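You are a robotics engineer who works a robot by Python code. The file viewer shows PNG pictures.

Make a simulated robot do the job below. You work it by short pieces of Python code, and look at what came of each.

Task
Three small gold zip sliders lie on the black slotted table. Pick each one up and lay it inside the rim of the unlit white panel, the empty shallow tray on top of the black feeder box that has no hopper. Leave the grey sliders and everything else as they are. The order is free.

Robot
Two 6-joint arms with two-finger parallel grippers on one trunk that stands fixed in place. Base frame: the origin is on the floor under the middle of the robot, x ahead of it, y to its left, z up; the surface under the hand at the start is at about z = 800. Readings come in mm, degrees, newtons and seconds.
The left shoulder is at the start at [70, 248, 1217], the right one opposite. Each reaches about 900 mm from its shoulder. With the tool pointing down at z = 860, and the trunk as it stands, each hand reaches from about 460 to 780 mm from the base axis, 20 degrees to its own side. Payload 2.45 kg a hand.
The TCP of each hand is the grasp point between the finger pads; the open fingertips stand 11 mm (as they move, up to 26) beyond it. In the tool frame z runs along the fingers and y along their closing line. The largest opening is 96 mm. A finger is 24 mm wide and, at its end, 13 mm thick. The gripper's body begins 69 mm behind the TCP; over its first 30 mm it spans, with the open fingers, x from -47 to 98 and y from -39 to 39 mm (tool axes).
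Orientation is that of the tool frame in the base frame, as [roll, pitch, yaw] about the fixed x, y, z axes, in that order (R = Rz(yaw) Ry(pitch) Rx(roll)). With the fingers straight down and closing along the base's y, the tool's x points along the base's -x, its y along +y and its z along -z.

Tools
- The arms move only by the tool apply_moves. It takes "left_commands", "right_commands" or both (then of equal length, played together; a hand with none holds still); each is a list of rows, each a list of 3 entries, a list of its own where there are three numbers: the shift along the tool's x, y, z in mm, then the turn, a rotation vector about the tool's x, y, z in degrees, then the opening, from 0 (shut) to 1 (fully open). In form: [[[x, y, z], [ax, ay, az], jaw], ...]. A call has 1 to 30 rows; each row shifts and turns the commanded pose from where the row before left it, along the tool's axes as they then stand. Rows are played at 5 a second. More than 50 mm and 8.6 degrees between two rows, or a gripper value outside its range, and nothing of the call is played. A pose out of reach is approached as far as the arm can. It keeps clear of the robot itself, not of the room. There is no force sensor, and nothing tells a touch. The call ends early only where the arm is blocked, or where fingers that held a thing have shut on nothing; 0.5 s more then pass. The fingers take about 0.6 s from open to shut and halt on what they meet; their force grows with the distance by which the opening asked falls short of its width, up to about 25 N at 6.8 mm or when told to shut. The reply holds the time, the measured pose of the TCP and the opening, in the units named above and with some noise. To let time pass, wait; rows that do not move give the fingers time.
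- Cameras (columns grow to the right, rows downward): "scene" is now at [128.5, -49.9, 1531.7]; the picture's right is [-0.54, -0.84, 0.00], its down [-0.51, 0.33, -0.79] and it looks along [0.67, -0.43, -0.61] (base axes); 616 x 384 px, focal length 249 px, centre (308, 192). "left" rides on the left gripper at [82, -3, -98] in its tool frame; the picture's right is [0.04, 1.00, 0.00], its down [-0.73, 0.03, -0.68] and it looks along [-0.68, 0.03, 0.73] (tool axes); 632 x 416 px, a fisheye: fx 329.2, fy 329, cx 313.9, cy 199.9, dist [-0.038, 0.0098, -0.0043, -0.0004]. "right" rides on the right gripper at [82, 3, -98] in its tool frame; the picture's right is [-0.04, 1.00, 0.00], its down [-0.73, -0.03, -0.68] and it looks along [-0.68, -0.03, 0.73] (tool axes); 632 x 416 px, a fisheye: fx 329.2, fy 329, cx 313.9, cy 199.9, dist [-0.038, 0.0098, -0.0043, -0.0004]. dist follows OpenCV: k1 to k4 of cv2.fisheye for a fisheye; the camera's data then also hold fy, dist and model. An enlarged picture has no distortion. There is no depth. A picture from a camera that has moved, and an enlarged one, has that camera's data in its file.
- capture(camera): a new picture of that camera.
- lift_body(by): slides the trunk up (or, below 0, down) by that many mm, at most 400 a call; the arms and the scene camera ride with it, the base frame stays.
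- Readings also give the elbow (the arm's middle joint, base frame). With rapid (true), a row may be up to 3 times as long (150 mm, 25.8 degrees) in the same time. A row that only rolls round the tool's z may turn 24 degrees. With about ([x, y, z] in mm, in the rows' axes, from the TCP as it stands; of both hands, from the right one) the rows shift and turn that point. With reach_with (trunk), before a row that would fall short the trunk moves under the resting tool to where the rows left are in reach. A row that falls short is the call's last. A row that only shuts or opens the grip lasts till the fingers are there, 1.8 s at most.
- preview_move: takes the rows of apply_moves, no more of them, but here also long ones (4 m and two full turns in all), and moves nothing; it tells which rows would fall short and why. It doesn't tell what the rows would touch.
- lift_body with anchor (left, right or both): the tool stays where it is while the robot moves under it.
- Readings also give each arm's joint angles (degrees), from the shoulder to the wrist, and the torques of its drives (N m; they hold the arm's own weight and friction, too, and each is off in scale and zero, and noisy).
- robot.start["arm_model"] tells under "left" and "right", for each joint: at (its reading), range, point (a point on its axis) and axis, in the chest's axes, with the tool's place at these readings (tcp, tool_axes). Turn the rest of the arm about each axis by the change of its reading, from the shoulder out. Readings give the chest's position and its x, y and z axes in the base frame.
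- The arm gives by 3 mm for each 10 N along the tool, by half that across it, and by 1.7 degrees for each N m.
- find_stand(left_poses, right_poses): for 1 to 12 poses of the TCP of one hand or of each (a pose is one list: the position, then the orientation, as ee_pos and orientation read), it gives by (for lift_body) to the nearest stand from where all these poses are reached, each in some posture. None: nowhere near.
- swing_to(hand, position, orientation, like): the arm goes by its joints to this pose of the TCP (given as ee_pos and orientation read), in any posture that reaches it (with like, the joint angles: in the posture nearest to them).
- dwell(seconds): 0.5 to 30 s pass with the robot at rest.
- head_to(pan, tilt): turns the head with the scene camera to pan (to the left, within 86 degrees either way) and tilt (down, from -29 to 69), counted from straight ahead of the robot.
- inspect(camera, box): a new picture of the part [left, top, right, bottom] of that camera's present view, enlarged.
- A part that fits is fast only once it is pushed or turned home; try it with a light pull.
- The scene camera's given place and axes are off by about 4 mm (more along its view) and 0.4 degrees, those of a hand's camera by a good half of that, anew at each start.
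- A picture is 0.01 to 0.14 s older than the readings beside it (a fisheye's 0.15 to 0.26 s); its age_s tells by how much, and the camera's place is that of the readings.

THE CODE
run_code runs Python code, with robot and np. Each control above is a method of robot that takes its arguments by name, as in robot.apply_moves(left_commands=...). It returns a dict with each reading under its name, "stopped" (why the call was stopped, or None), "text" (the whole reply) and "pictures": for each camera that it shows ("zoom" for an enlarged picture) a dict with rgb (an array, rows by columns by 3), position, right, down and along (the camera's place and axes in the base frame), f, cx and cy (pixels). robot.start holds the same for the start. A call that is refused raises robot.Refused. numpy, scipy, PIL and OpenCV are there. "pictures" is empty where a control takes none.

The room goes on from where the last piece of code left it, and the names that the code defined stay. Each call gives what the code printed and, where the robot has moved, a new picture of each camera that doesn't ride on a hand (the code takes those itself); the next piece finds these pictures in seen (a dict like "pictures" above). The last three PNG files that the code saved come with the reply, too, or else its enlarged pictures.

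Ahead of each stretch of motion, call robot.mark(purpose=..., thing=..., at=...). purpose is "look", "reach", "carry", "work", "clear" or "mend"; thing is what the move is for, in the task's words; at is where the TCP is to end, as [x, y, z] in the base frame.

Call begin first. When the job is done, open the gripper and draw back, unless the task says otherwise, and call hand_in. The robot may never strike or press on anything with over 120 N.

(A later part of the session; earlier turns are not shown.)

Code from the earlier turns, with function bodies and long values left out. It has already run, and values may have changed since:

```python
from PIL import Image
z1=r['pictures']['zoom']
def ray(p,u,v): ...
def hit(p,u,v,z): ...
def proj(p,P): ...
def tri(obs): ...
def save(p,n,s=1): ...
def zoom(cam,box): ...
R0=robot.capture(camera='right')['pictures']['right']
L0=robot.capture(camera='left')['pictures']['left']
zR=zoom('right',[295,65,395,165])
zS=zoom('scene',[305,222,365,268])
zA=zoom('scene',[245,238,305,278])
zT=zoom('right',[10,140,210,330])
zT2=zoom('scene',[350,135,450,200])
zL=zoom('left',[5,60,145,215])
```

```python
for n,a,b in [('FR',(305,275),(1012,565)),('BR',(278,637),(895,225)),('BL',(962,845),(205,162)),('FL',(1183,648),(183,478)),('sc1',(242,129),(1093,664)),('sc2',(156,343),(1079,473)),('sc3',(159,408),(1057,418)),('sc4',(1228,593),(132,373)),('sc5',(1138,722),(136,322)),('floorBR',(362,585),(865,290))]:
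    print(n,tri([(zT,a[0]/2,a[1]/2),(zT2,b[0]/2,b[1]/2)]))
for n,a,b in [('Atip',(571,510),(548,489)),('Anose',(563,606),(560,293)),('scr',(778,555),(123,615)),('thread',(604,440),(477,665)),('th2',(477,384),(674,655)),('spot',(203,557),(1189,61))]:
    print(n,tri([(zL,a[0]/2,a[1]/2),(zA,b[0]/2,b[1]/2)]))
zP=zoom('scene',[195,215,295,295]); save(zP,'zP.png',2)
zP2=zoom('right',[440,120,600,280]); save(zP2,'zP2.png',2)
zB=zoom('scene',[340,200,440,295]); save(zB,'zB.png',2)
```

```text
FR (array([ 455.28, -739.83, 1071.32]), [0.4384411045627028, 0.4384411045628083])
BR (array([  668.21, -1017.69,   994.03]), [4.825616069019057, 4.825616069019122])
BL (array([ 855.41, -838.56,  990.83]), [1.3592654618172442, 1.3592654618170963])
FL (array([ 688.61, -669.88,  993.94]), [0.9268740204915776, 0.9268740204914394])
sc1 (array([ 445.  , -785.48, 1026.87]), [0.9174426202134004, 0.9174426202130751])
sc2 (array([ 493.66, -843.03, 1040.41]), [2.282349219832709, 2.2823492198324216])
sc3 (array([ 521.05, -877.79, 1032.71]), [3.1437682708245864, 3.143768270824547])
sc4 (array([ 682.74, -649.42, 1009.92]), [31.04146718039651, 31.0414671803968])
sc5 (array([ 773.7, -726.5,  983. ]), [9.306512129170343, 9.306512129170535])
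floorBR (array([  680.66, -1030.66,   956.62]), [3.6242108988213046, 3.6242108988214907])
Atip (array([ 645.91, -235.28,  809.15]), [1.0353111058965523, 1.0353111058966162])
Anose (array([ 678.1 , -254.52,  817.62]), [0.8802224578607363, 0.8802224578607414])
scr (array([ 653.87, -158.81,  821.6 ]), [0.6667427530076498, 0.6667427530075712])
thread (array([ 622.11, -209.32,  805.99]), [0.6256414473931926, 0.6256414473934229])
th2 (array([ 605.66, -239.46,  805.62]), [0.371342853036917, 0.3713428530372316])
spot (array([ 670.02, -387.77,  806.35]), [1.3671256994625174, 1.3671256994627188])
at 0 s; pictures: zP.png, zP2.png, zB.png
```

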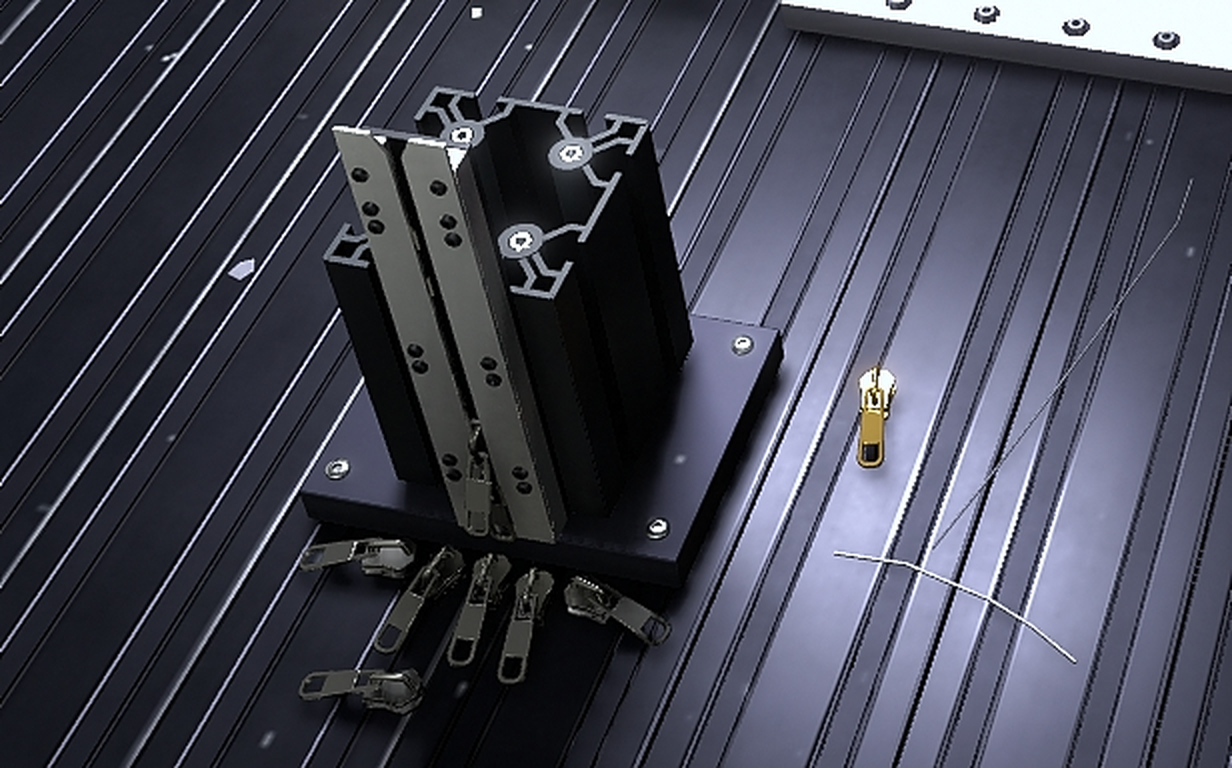

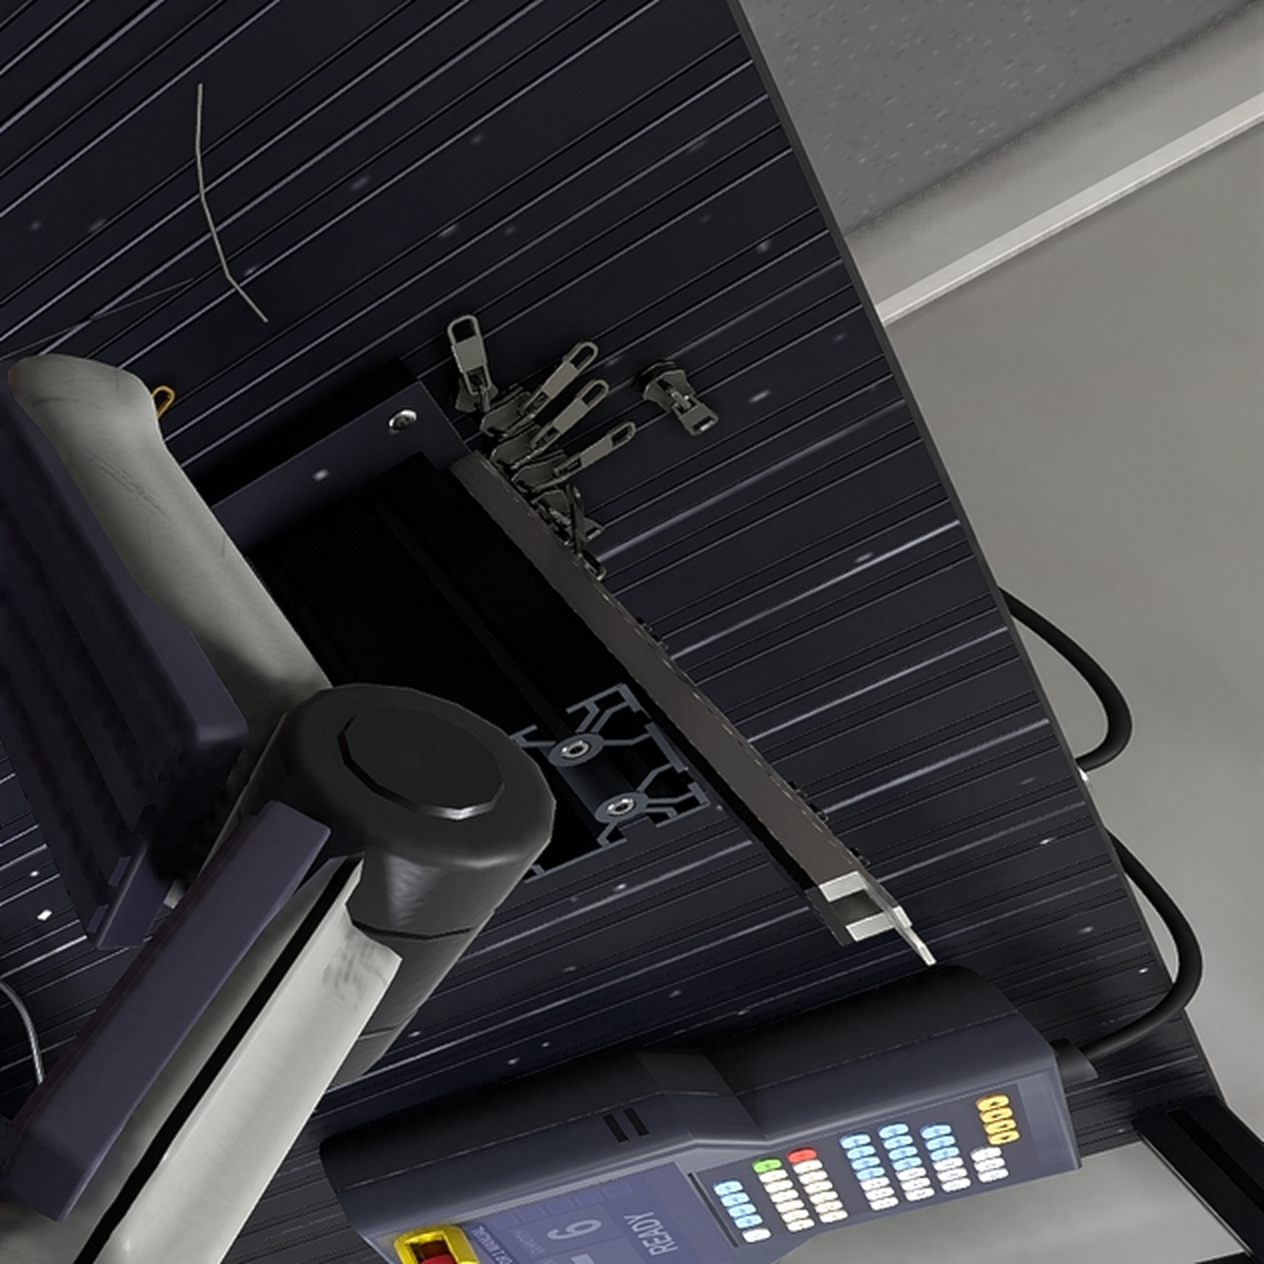

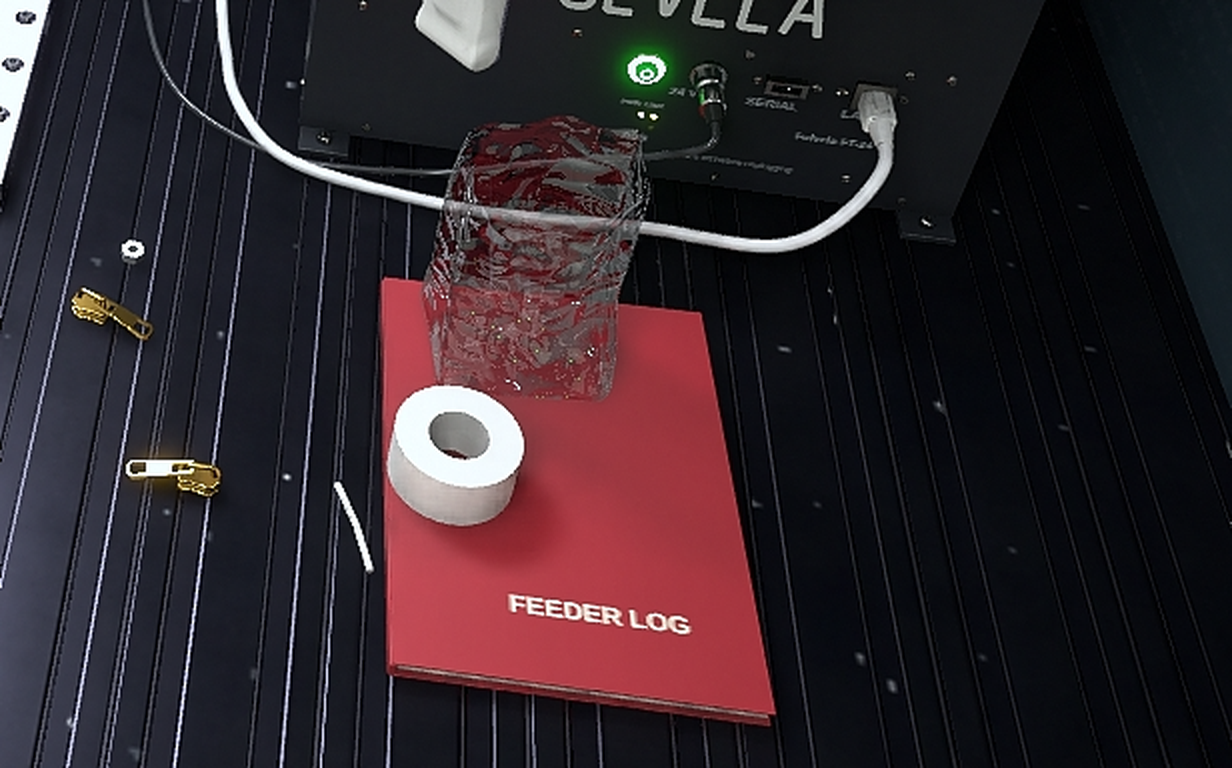

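```python
for n,a in [('footL',(300,152)),('footR',(957,241)),('bookBL',(384,279)),('bookBR',(701,313)),('bookFL',(390,663)),('bookFR',(774,715)),('tape',(452,480)),('bagFL',(440,392)),('bagFR',(607,400))]: print(n,hit(zB,a[0]/2,a[1]/2,801 if 'foot' in n else 812))
for z in (960,975,990,1005):
    print(z,[hit(zT2,a[0]/2,a[1]/2,z)[:2].round() for a in [(183,478),(1012,565),(895,225),(205,162)]], 'box', [hit(zT2,a[0]/2,a[1]/2,z)[:2].round() for a in [(92,532),(1167,645)]])
    print(z,[hit(zT,a[0]/2,a[1]/2,z)[:2].round() for a in [(1183,648),(305,275),(278,637),(962,845)]])
print('post')
for n,a,b in [('railtop',(932,962),(335,128)),('scr',(572,748),(521,241)),('scr base',(402,420),(658,527)),('corner',(625,686),(553,297)),('thread',(266,321),(835,553)),('thread2',(200,85),(1075,661))]:
    print(n,tri([(zP2,a[0]/2,a[1]/2),(zP,b[0]/2,b[1]/2)]))
print('thread L-R',tri([(zP2,266/2,321/2),(zL,604/2,440/2)]),tri([(zP2,100,85/2),(zL,234/2,134/2)]))
print('rail', tri([(zL,367/2,921/2),(zP,446/2,146/2)]))
```

```text
footL [ 674.28 -621.03  801.  ]
footR [ 447.29 -853.67  801.  ]
bookBL [ 576.73 -588.26  812.  ]
bookBR [ 479.15 -699.1   812.  ]
bookFL [ 421.34 -448.49  812.  ]
bookFR [ 322.83 -558.7   812.  ]
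tape [ 472.93 -532.33  812.  ]
bagFL [ 511.42 -562.2   812.  ]
bagFR [ 467.  -622.3  812. ]
960 [array([ 725., -710.]), array([ 535., -908.]), array([  706., -1075.]), array([ 895., -881.])] box [array([ 717., -661.]), array([ 480., -910.])]
960 [array([ 734., -694.]), array([ 523., -910.]), array([  709., -1097.]), array([ 922., -886.])]
975 [array([ 710., -693.]), array([ 524., -885.]), array([  691., -1048.]), array([ 875., -859.])] box [array([ 702., -645.]), array([ 470., -888.])]
975 [array([ 713., -683.]), array([ 514., -887.]), array([  690., -1064.]), array([ 890., -864.])]
990 [array([ 694., -676.]), array([ 513., -863.]), array([  676., -1021.]), array([ 855., -837.])] box [array([ 687., -629.]), array([ 461., -865.])]
990 [array([ 693., -672.]), array([ 505., -864.]), array([  670., -1031.]), array([ 859., -842.])]
1005 [array([ 678., -658.]), array([ 503., -840.]), array([ 660., -994.]), array([ 835., -816.])] box [array([ 671., -613.]), array([ 452., -843.])]
1005 [array([ 672., -661.]), array([ 495., -841.]), array([ 651., -997.]), array([ 828., -820.])]
post
railtop (array([ 694.48, -102.57, 1014.97]), [0.338590387341542, 0.33859038734142755])
scr (array([ 698.64, -146.77,  933.5 ]), [0.8605212391672344, 0.8605212391671675])
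scr base (array([ 655.4 , -159.75,  818.9 ]), [1.347608983687047, 1.3476089836871201])
corner (array([ 669.28, -146.96,  935.17]), [0.4906436560429773, 0.4906436560430069])
thread (array([ 623.77, -210.52,  802.43]), [1.239278993946849, 1.2392789939470845])
thread2 (array([ 540.38, -260.1 ,  803.21]), [1.6151063210451508, 1.6151063210450416])
thread L-R (array([ 622.16, -211.49,  803.19]), [0.2629473973492052, 0.26294739734917044]) (array([ 539.13, -260.52,  802.79]), [0.2841308533520788, 0.28413085335241917])
rail (array([ 668.69, -127.87, 1015.19]), [0.5754914200065253, 0.5754914200066314])
at 0 s; pictures: none, as the robot has not moved
```

```python
from scipy.spatial.transform import Rotation as Rot, Slerp
def RR(psi,th):
    p,t=np.radians([psi,th]); h=np.array([np.cos(p),np.sin(p),0]);Z=np.array([0,0,1.])
    z=-Z*np.cos(t)-h*np.sin(t); x=h*np.cos(t)-Z*np.sin(t)
    return np.column_stack([x,np.cross(z,x),z])
def pose(r): return np.array(r['right_ee_pos'],float),Rot.from_euler('xyz',r['right_orientation'],degrees=True).as_matrix()
def rpy(R): return Rot.from_matrix(R).as_euler('xyz',degrees=True)
def row(P0,R0_,P1,R1,j): return [(R0_.T@(P1-P0)).tolist(),Rot.from_matrix(R0_.T@R1).as_rotvec(degrees=True).tolist(),float(j)]
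r=robot.capture(camera='right'); print(r['text'])
P0,Rs0=pose(robot.start)
for d,th in [(770,20),(770,25),(780,25),(780,30),(790,30),(800,30),(800,35)]:
    tip=np.array([69+d*np.cos(np.radians(-44)),-248+d*np.sin(np.radians(-44)),975])
    R=RR(136,th); P=tip-26*R[:,2]
    pv=robot.preview_move(right_commands=[row(P0,Rs0,P,R,1)])
    print(d,th,P,pv['text'])
zF1=zoom('right',[140,130,230,220]); save(zF1,'zF1.png',1.5)
zF2=zoom('right',[400,120,490,210]); save(zF2,'zF2.png',1.5)
```

```text
taken
770 20 [ 616.49 -776.71  999.43] every row is in reach
770 25 [ 614.99 -775.25  998.56] every row is in reach
780 25 [ 622.18 -782.2   998.56] every row is in reach
780 30 [ 620.73 -780.8   997.52] every row is in reach
790 30 [ 627.93 -787.75  997.52] every row is in reach
800 30 [ 635.12 -794.7   997.52] every row is in reach
800 35 [ 633.74 -793.37  996.3 ] every row is in reach
at 0 s; pictures: scene, zF1.png, zF2.png
```

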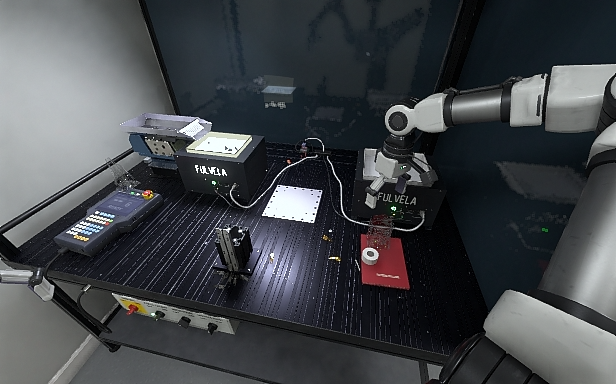

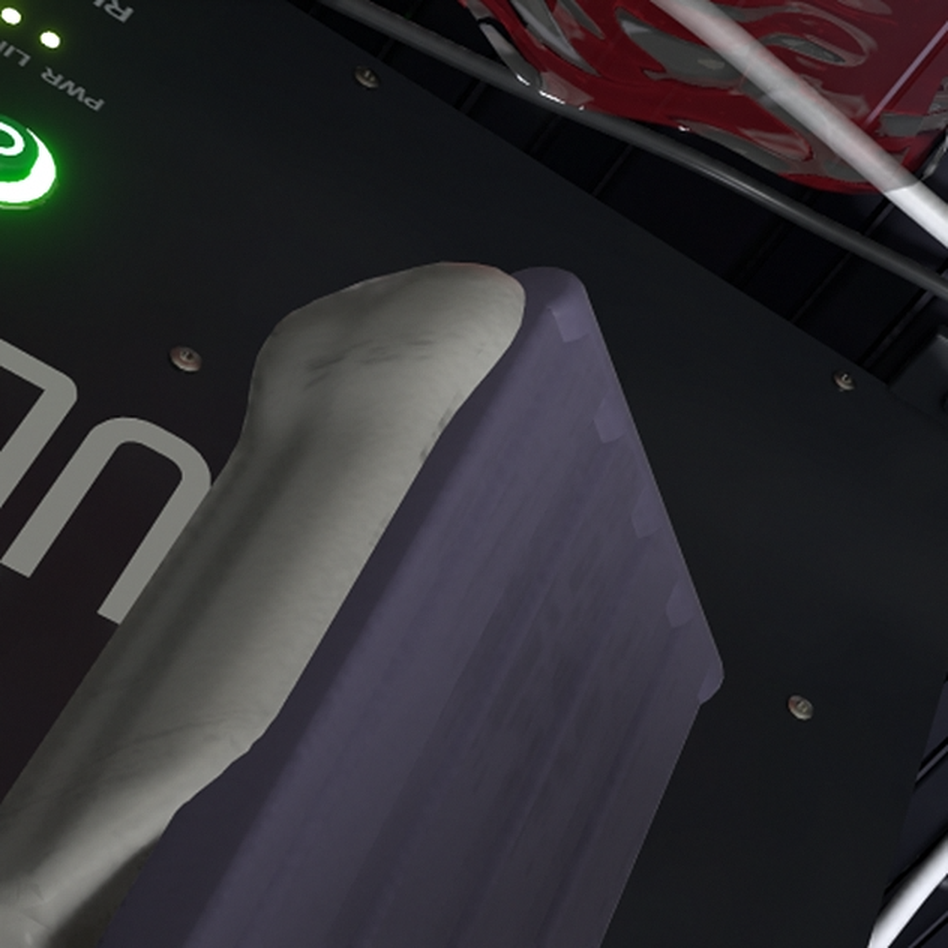

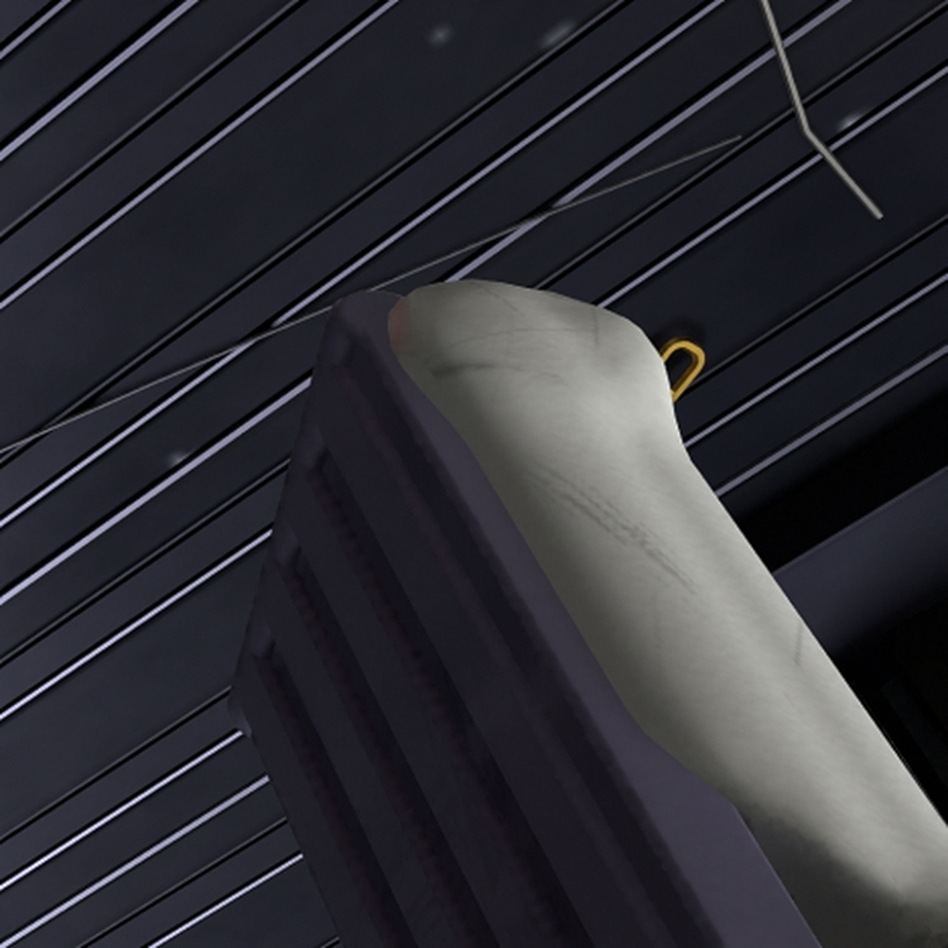

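```python
def toolray(p,u,v,P,R):
    return R.T@(np.array(p['position'])-P),R.T@ray(p,u,v)
for p_,uv,y in [(zF1,(580,275),-48),(zF1,(724,685),-48),(zF2,(340,297),48),(zF2,(228,715),48)]:
    o,d=toolray(p_,uv[0]/1.5,uv[1]/1.5,P0,Rs0); print(o,o+d*(y-o[1])/d[1])
for d,th in [(760,10),(760,15),(770,15),(780,20),(790,20),(800,25),(810,25)]:
    tip=np.array([69+d*np.cos(np.radians(-44)),-248+d*np.sin(np.radians(-44)),975])
    R=RR(136,th); P=tip-26*R[:,2]
    pv=robot.preview_move(right_commands=[row(P0,Rs0,P,R,1)])
    print(d,th,P,pv['text'])

from scipy.interpolate import PchipInterpolator
def plan(Pa,Ra,ja,wps,vmax=36,wmax=7.5,nmin=3):
    # wps: list of (P,R,jaw); smooth path through them, eased at both ends
    Ps=np.array([Pa]+[w[0] for w in wps],float); Rs=[Ra]+[w[1] for w in wps]; js=[ja]+[w[2] for w in wps]
    c=[0]
    for i in range(len(wps)):
        ang=np.degrees(Rot.from_matrix(Rs[i].T@Rs[i+1]).magnitude())
        c.append(c[-1]+max(np.linalg.norm(Ps[i+1]-Ps[i])/vmax,ang/wmax,1e-3))
    c=np.array(c); fp=PchipInterpolator(c,Ps); fr=Slerp(c,Rot.from_matrix(Rs))
    n=max(nmin,int(np.ceil(c[-1])))
    while True:
        w=np.minimum(1,np.minimum((np.arange(n)+.8)/2.3,(n-np.arange(n)-.3)/2.6)); s=np.clip(np.cumsum(w)/w.sum()*c[-1],0,c[-1])
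        rows=[];P,R=Pa,Ra;pts=[]
        for t in s:
            P1=fp(t);R1=fr(t).as_matrix(); rows.append(row(P,R,P1,R1,np.interp(t,c,js)));P,R=P1,R1;pts.append(P1)
        if max(np.linalg.norm(r[0]) for r in rows)<=min(48,vmax*1.25) and max(np.linalg.norm(r[1]) for r in rows)<=min(8.4,wmax*1.1): return rows,np.array(pts)
        n+=1
rows,pts=plan(P0,Rs0,1,[(np.array([520,-451,960.]),RR(218,0),.5),(np.array([536,-443,868.]),RR(225,0),.38)])
print(len(rows),pts); print(robot.preview_move(right_commands=rows)['text'])
```

```text
[ 80.91   3.23 -98.19] [ 13.62 -48.     5.21]
[ 80.91   3.23 -98.19] [-10.39 -48.     4.66]
[ 80.91   3.23 -98.19] [13.62 48.    5.89]
[ 80.91   3.23 -98.19] [-11.    48.     6.05]
760 10 [ 612.45 -772.8  1000.61] right hand would fall short: row 1 (row 1: the arm is stretched; short by 33.0 mm and 4.0 degrees; no clear posture reaches the last pose from here; it does with the tool turned by [-21.0, -22.0, 0.0] degrees about the base axes; with reach_with the robot looks for a place from which the rows are in reach)
760 15 [ 610.86 -771.27 1000.11] right hand would fall short: row 1 (row 1: the arm is stretched; short by 9.0 mm and 1.0 degrees; no clear posture reaches the last pose from here; it does with the tool turned by [0.0, -29.0, 6.0] degrees about the base axes; with reach_with the robot looks for a place from which the rows are in reach)
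770 15 [ 618.05 -778.21 1000.11] right hand would fall short: row 1 (row 1: the arm is stretched; short by 23.0 mm and 3.0 degrees; no clear posture reaches the last pose from here; it does with the tool turned by [-21.0, -22.0, 0.0] degrees about the base axes; with reach_with the robot looks for a place from which the rows are in reach)
780 20 [ 623.69 -783.66  999.43] right hand would fall short: row 1 (row 1: the arm is stretched; short by 11.0 mm and 1.0 degrees; no clear posture reaches the last pose from here; it does with the tool turned by [-21.0, -22.0, 0.0] degrees about the base axes; with reach_with the robot looks for a place from which the rows are in reach)
790 20 [ 630.88 -790.6   999.43] right hand would fall short: row 1 (row 1: the arm is stretched; short by 23.0 mm and 3.0 degrees; no clear posture reaches the last pose from here; it does with the tool turned by [-21.0, -22.0, 0.0] degrees about the base axes; with reach_with the robot looks for a place from which the rows are in reach)
800 25 [ 636.57 -796.09  998.56] right hand would fall short: row 1 (row 1: the arm is stretched; short by 13.0 mm and 2.0 degrees; no clear posture reaches the last pose from here; it does with the tool turned by [-21.0, -22.0, 0.0] degrees about the base axes; with reach_with the robot looks for a place from which the rows are in reach)
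810 25 [ 643.76 -803.04  998.56] right hand would fall short: row 1 (row 1: the arm is stretched; short by 27.0 mm and 3.0 degrees; no clear posture reaches the last pose from here; it does with the tool turned by [-21.0, -22.0, 0.0] degrees about the base axes; with reach_with the robot looks for a place from which the rows are in reach)
9 [[ 445.3  -488.79 1123.17]
 [ 462.78 -479.93 1095.96]
 [ 482.59 -469.89 1060.11]
 [ 499.38 -461.39 1023.19]
 [ 512.94 -454.55  985.34]
 [ 523.17 -449.41  946.65]
 [ 531.1  -445.44  906.35]
 [ 534.86 -443.56  879.26]
 [ 536.   -443.    868.  ]]
every row is in reach
at 0 s; pictures: scene
```

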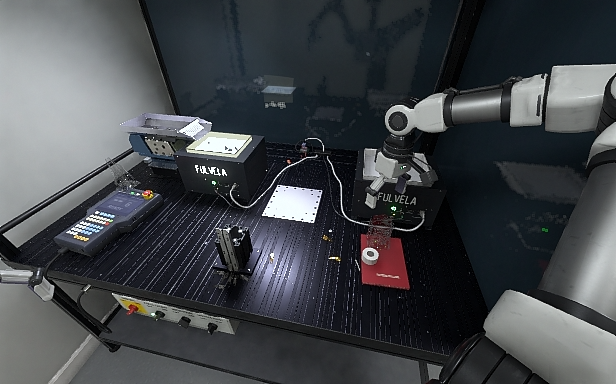

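```python
cmd=dict(P=P0.copy(),R=Rs0.copy(),j=1.0)
log=[]
def go(wps,**kw):
    rows,pts=plan(cmd['P'],cmd['R'],cmd['j'],wps,**kw)
    return play(rows,wps[-1])
def play(rows,last):
    global cur
    pv=robot.preview_move(right_commands=rows)['text']
    assert 'every row' in pv,pv
    r=robot.apply_moves(right_commands=rows)
    cmd.update(P=np.array(last[0],float),R=last[1],j=last[2]); cur=r; log.append(r)
    print('stopped',r['stopped'],'t',r['time_s'],'pos',r['right_ee_pos'],'ori',r['right_orientation'],'want',cmd['P'],rpy(cmd['R']),'grip',r['right_grip_width'])
    print(r['right_joint angles'],r['right_joint torques'],r['chest position'],list(r['pictures']))
    return r
robot.mark(purpose='reach',thing='first gold zip slider',at=[536,-443,828])
r=go([(np.array([520,-451,960.]),RR(218,0),.5),(np.array([536,-443,868.]),RR(225,0),.38)])
R1=robot.capture(camera='right')['pictures']['right']; save(R1,'R1.png',2)
zC=zoom('right',[240,50,400,210]); save(zC,'zC.png',2)
zT3=zoom('scene',[350,135,450,200]); save(zT3,'zT3.png',2)
```

```text
stopped None t 3.0 pos [534.0, -442.0, 868.3] ori [-179.8, 0.0, -135.1] want [ 536. -443.  868.] [-180.    0. -135.] grip 38.0
[118.9, 29.9, 0.0, 93.6, -34.1, -25.5, -40.4] [18.97, -6.35, 0.92, -4.76, -0.21, -0.15, -0.25] [5.6, -1.2, 1215.7] []
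at 3 s; pictures: scene, R1.png, zC.png, zT3.png
```

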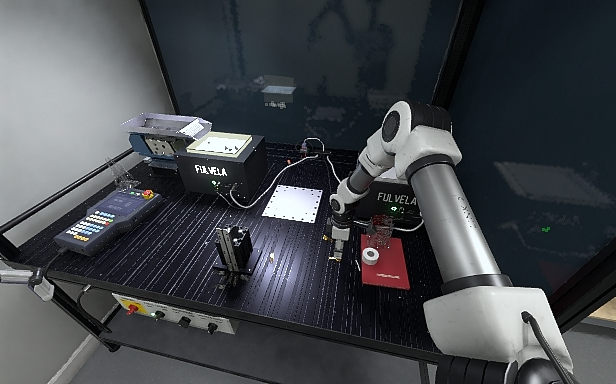

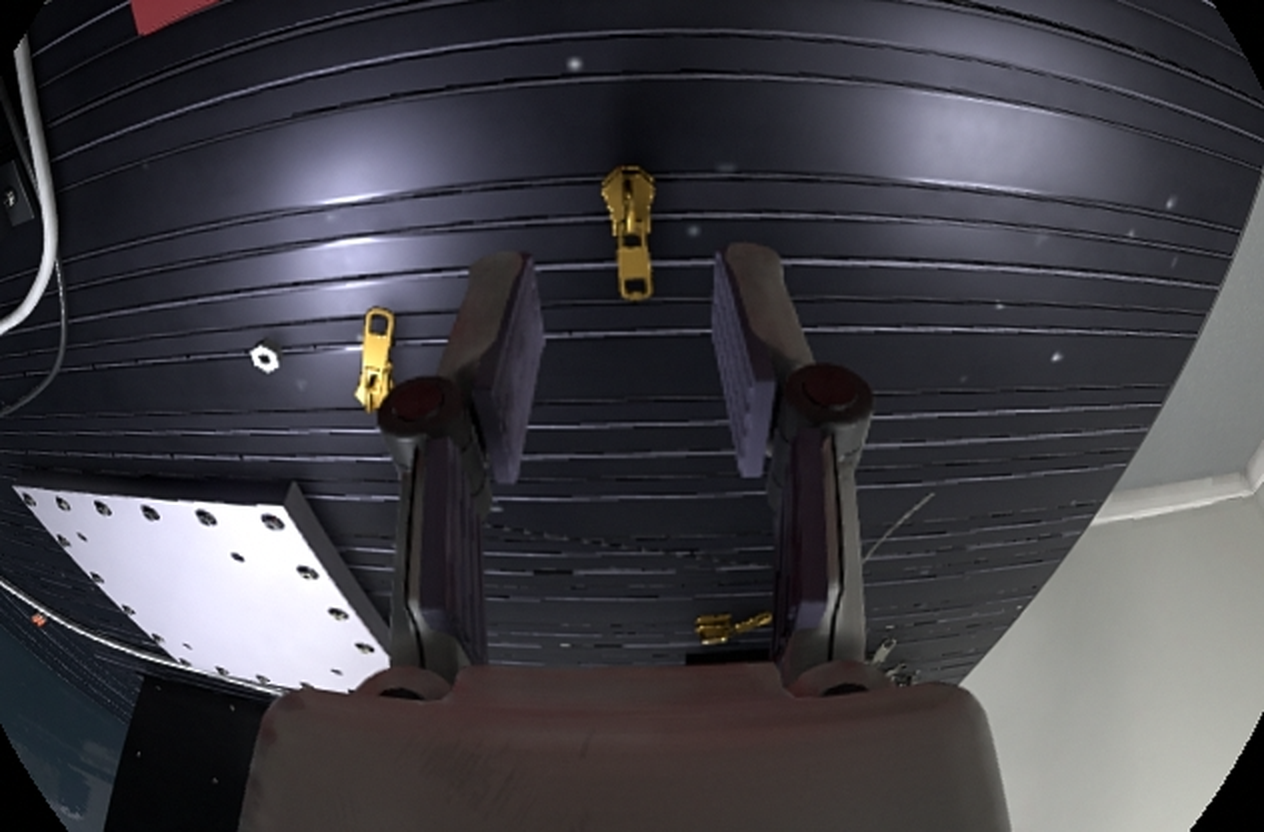

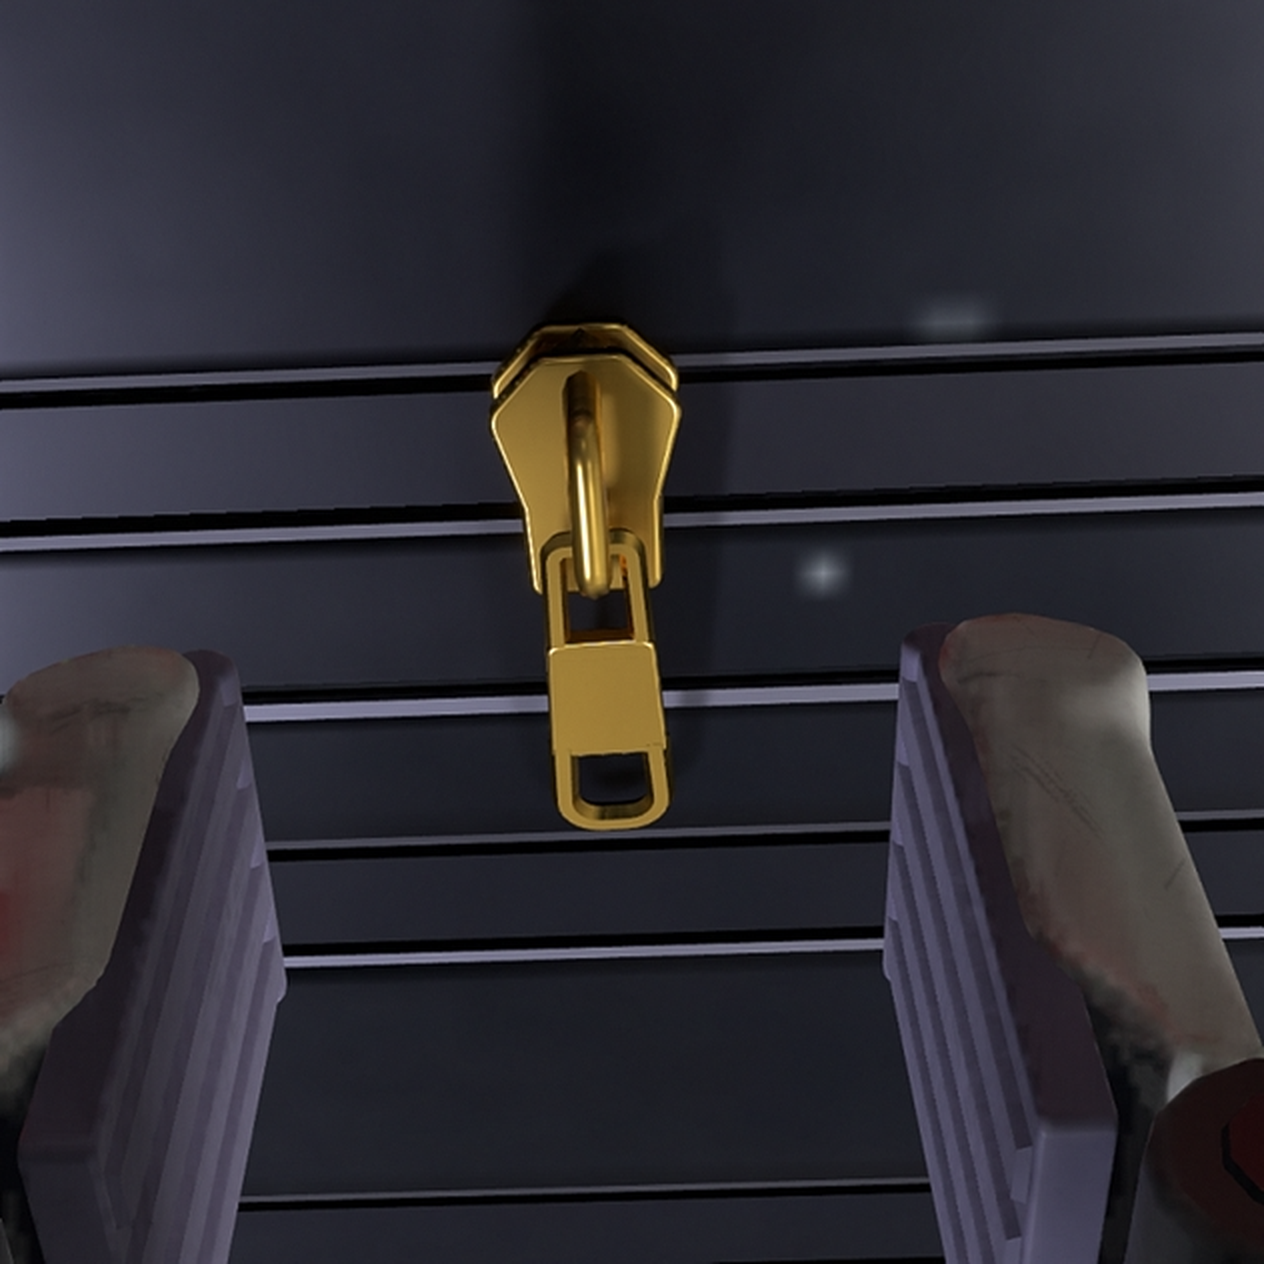

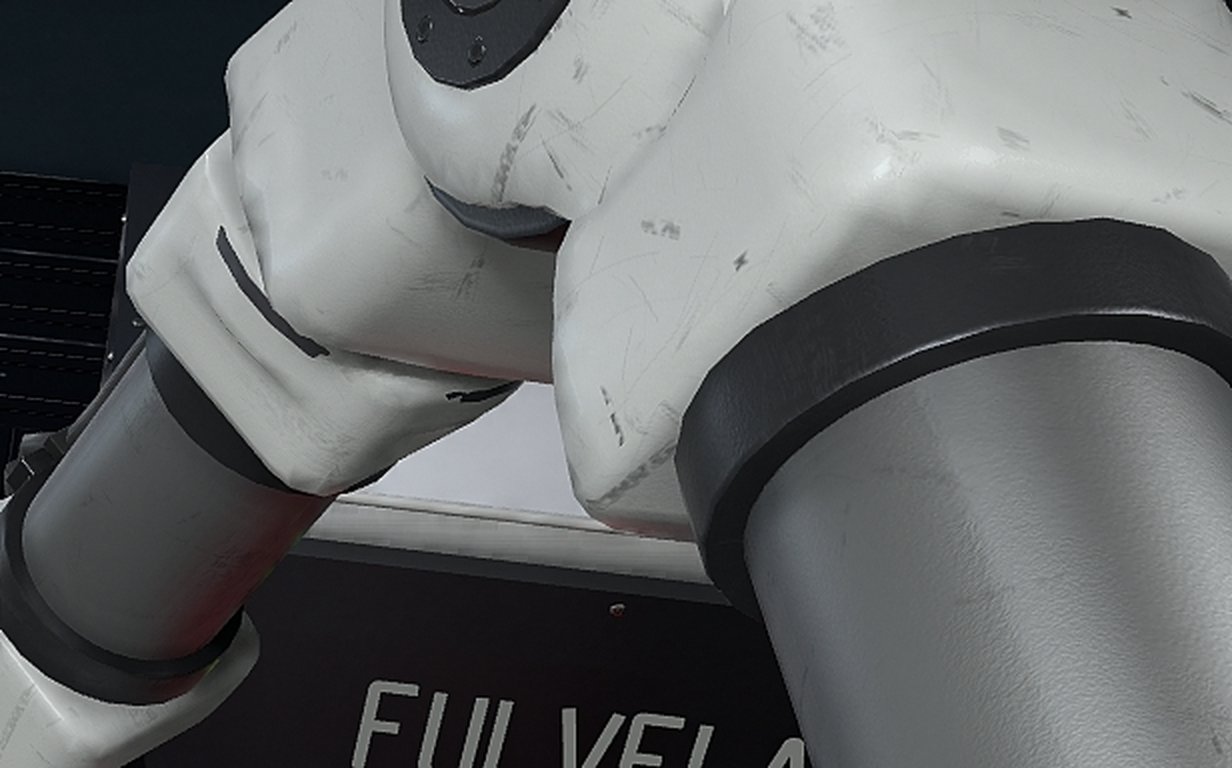

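```python
P1,Rs1=pose(cur)
for uv,y in [((232,655),-19),((287,990),-19),((903,632),19),((883,970),19)]:
    o,d=toolray(zC,uv[0]/2,uv[1]/2,P1,Rs1); print(o,o+d*(y-o[1])/d[1], o+d*((12 if uv[1]<700 else -12)-o[0])/d[0])
print('s2',tri([(zC,823/2,572/2),(zR,432,104)]))
print('s1',tri([(R1,574/2,64/2),(zR,381/2,51)]))
print('nut',tri([(R1,264/2,358/2),(zR,116,1165/2)]))
for n,a,b in [('plate1',(550,648),(745,373)),('plate2',(655,644),(789,324)),('plate3',(572,754),(810,418)),('plate4',(648,750),(845,381)),('shL',(492,415),(621,289)),('shR',(681,408),(712,205)),('tip',(615,828),(872,437)),('rearR',(659,585),(771,292))]:
    print(n,tri([(zC,a[0]/2,a[1]/2),(zR,b[0]/2,b[1]/2)]))
zC2=zoom('right',[110,130,220,230]); save(zC2,'zC2.png',2)
zS2=zoom('scene',[310,230,370,272]); save(zS2,'zS2.png',2)
c=proj(L0,[535,-443,830]); print(c)
zC3=zoom('right',[330,280,400,345]); save(zC3,'zC3.png',1.5)
```

```text
[ 82.31   2.62 -98.51] [ 17.88 -19.    14.98] [ 12.   -20.97  25.33]
[ 82.31   2.62 -98.51] [ -5.88 -19.    15.8 ] [-12.   -20.5   23.74]
[ 82.31   2.62 -98.51] [11.63 19.   26.05] [12.   18.92 25.4 ]
[ 82.31   2.62 -98.51] [-13.2   19.    25.54] [-12.    18.79  23.99]
s2 (array([ 526.93, -424.68,  801.15]), [0.9892875502146363, 0.989287550214675])
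s1 (array([ 511.18, -481.63,  805.86]), [1.0721946739642394, 1.0721946739644317])
nut (array([ 658.15, -504.94,  804.5 ]), [0.9232074000360038, 0.9232074000361256])
plate1 (array([ 543.94, -438.  ,  806.51]), [0.9352664963615303, 0.9352664963615591])
plate2 (array([ 536.79, -433.62,  809.86]), [0.8894899721302367, 0.8894899721301744])
plate3 (array([ 550.71, -429.58,  804.57]), [0.9525363088809212, 0.9525363088808474])
plate4 (array([ 545.59, -425.96,  806.08]), [0.9507712001663159, 0.9507712001663481])
shL (array([ 533.25, -453.22,  805.94]), [1.1179787392256137, 1.11797873922548])
shR (array([ 524.1 , -443.06,  804.85]), [1.3034549527434245, 1.303454952743498])
tip (array([ 553.88, -421.77,  803.71]), [0.8915533021403887, 0.8915533021402311])
rearR (array([ 534.16, -435.6 ,  806.9 ]), [0.8789462310098012, 0.8789462310098637])
[-28.23  71.84]
at 3 s; pictures: zC2.png, zS2.png, zC3.png
```

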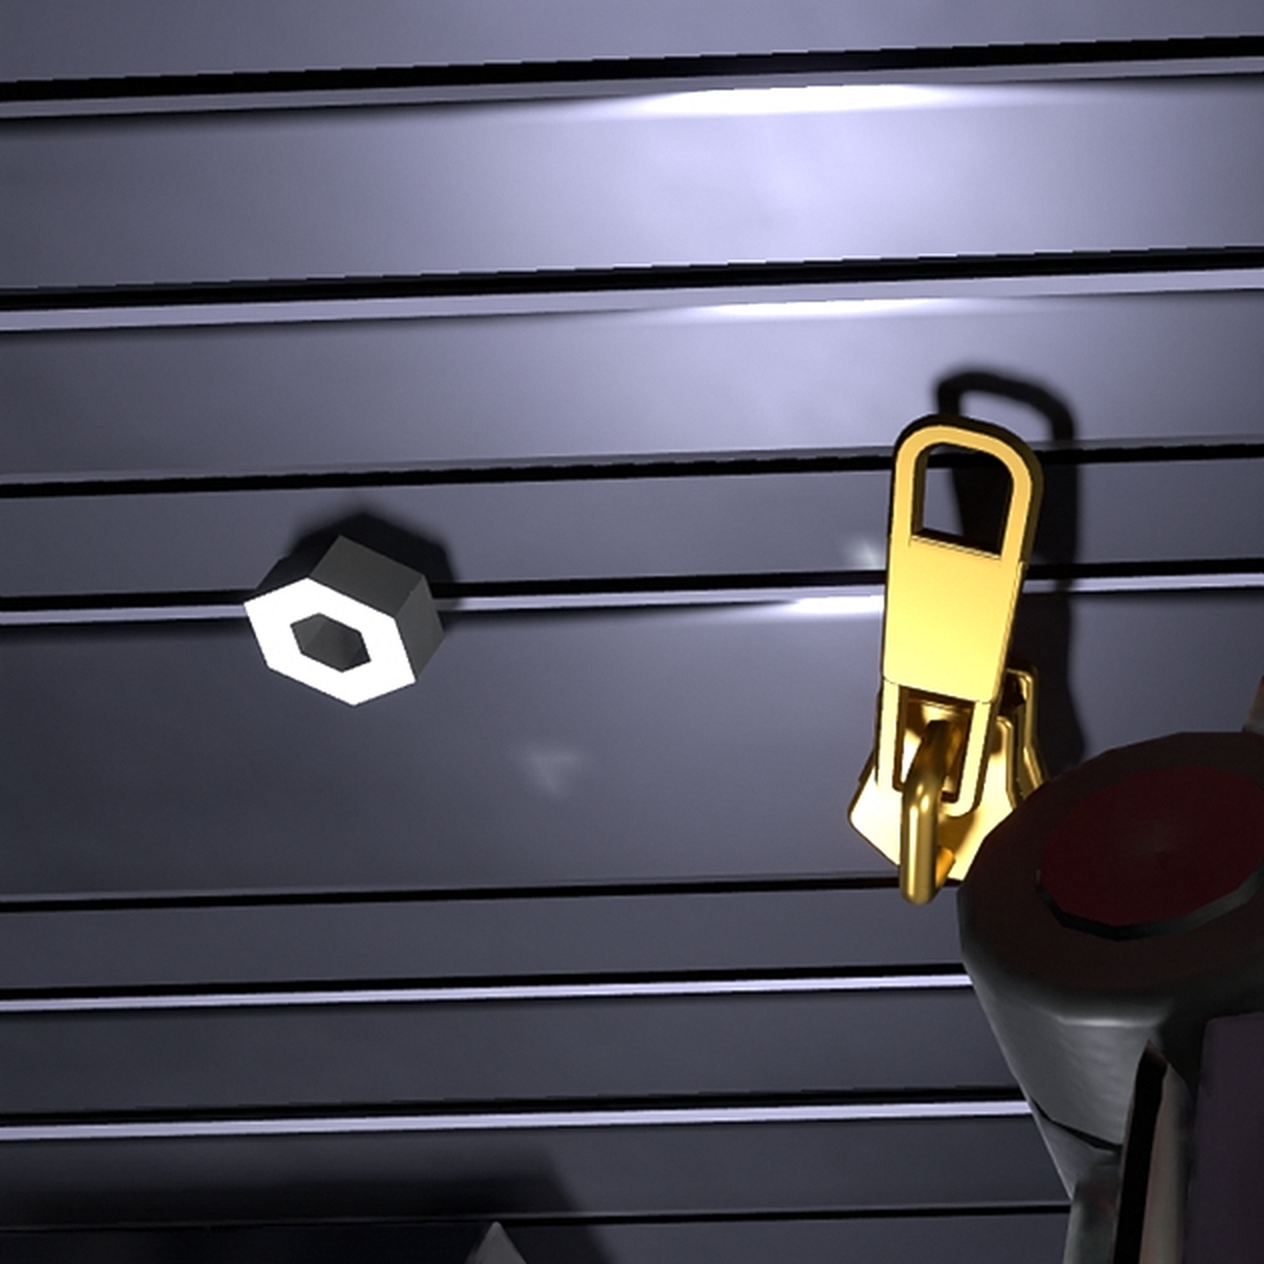

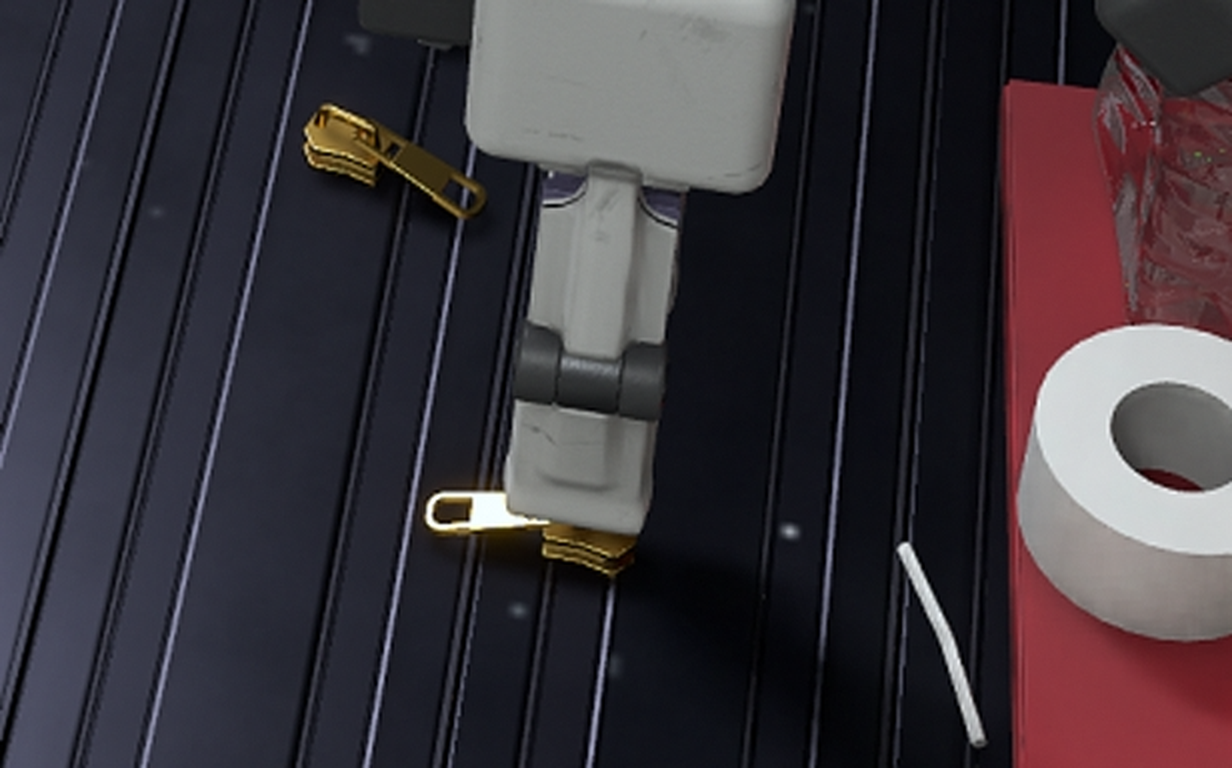

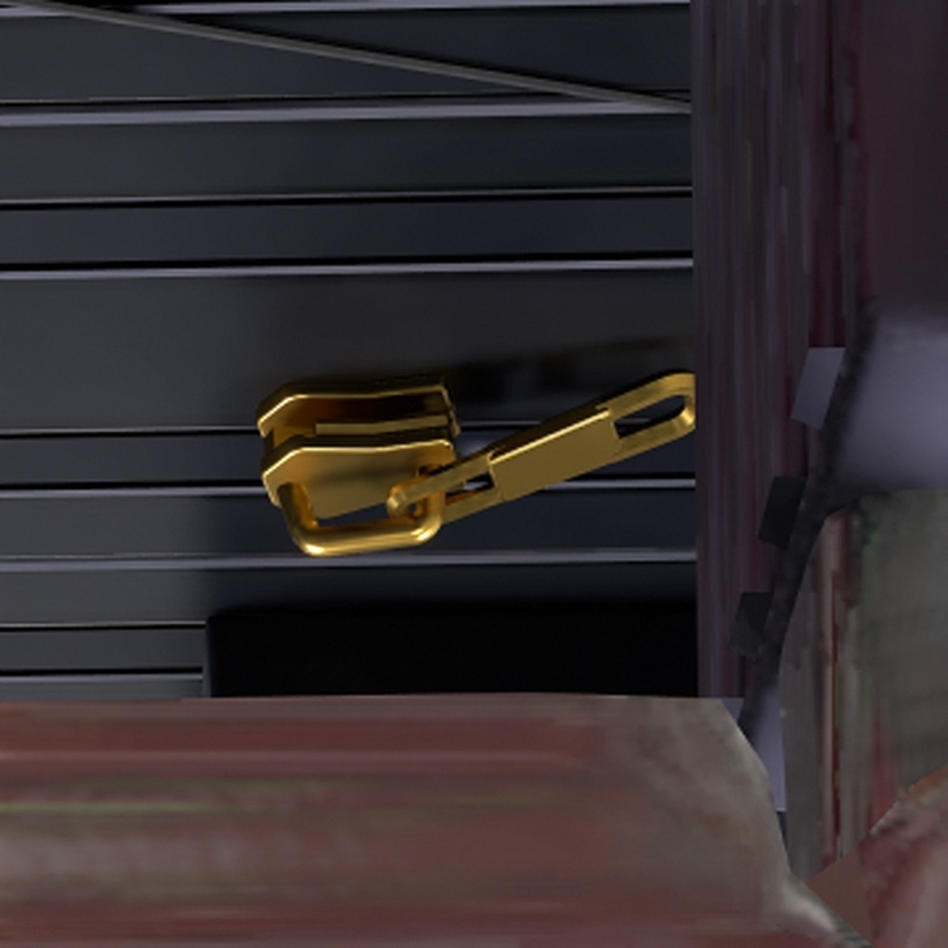

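```python
print(R1['position'],zC['position'],zC2['position'],zC3['position'])
cmd['P']=P1.copy()
robot.mark(purpose='reach',thing='first gold zip slider',at=[531,-444.5,828])
r=go([(np.array([531,-444.5,828.]),RR(225,0),.32)],vmax=14)
zC4=zoom('right',[240,80,400,240]); save(zC4,'zC4.png',2)
zS3=zoom('scene',[310,235,370,277]); save(zS3,'zS3.png',2)
```

```text
[ 473.6 -498.   966.8] [ 473.6 -498.   966.8] [ 473.6 -498.   966.8] [ 473.6 -498.   966.8]
stopped None t 4.2 pos [531.4, -445.2, 829.0] ori [180.0, -0.1, -135.0] want [ 531.  -444.5  828. ] [-180.    0. -135.] grip 30.8
[112.8, 29.0, 0.0, 90.7, -29.9, -22.1, -44.0] [19.7, -5.47, 0.81, -4.15, -0.27, -0.04, -0.28] [5.9, -1.2, 1215.8] []
at 4 s; pictures: scene, zC4.png, zS3.png
```

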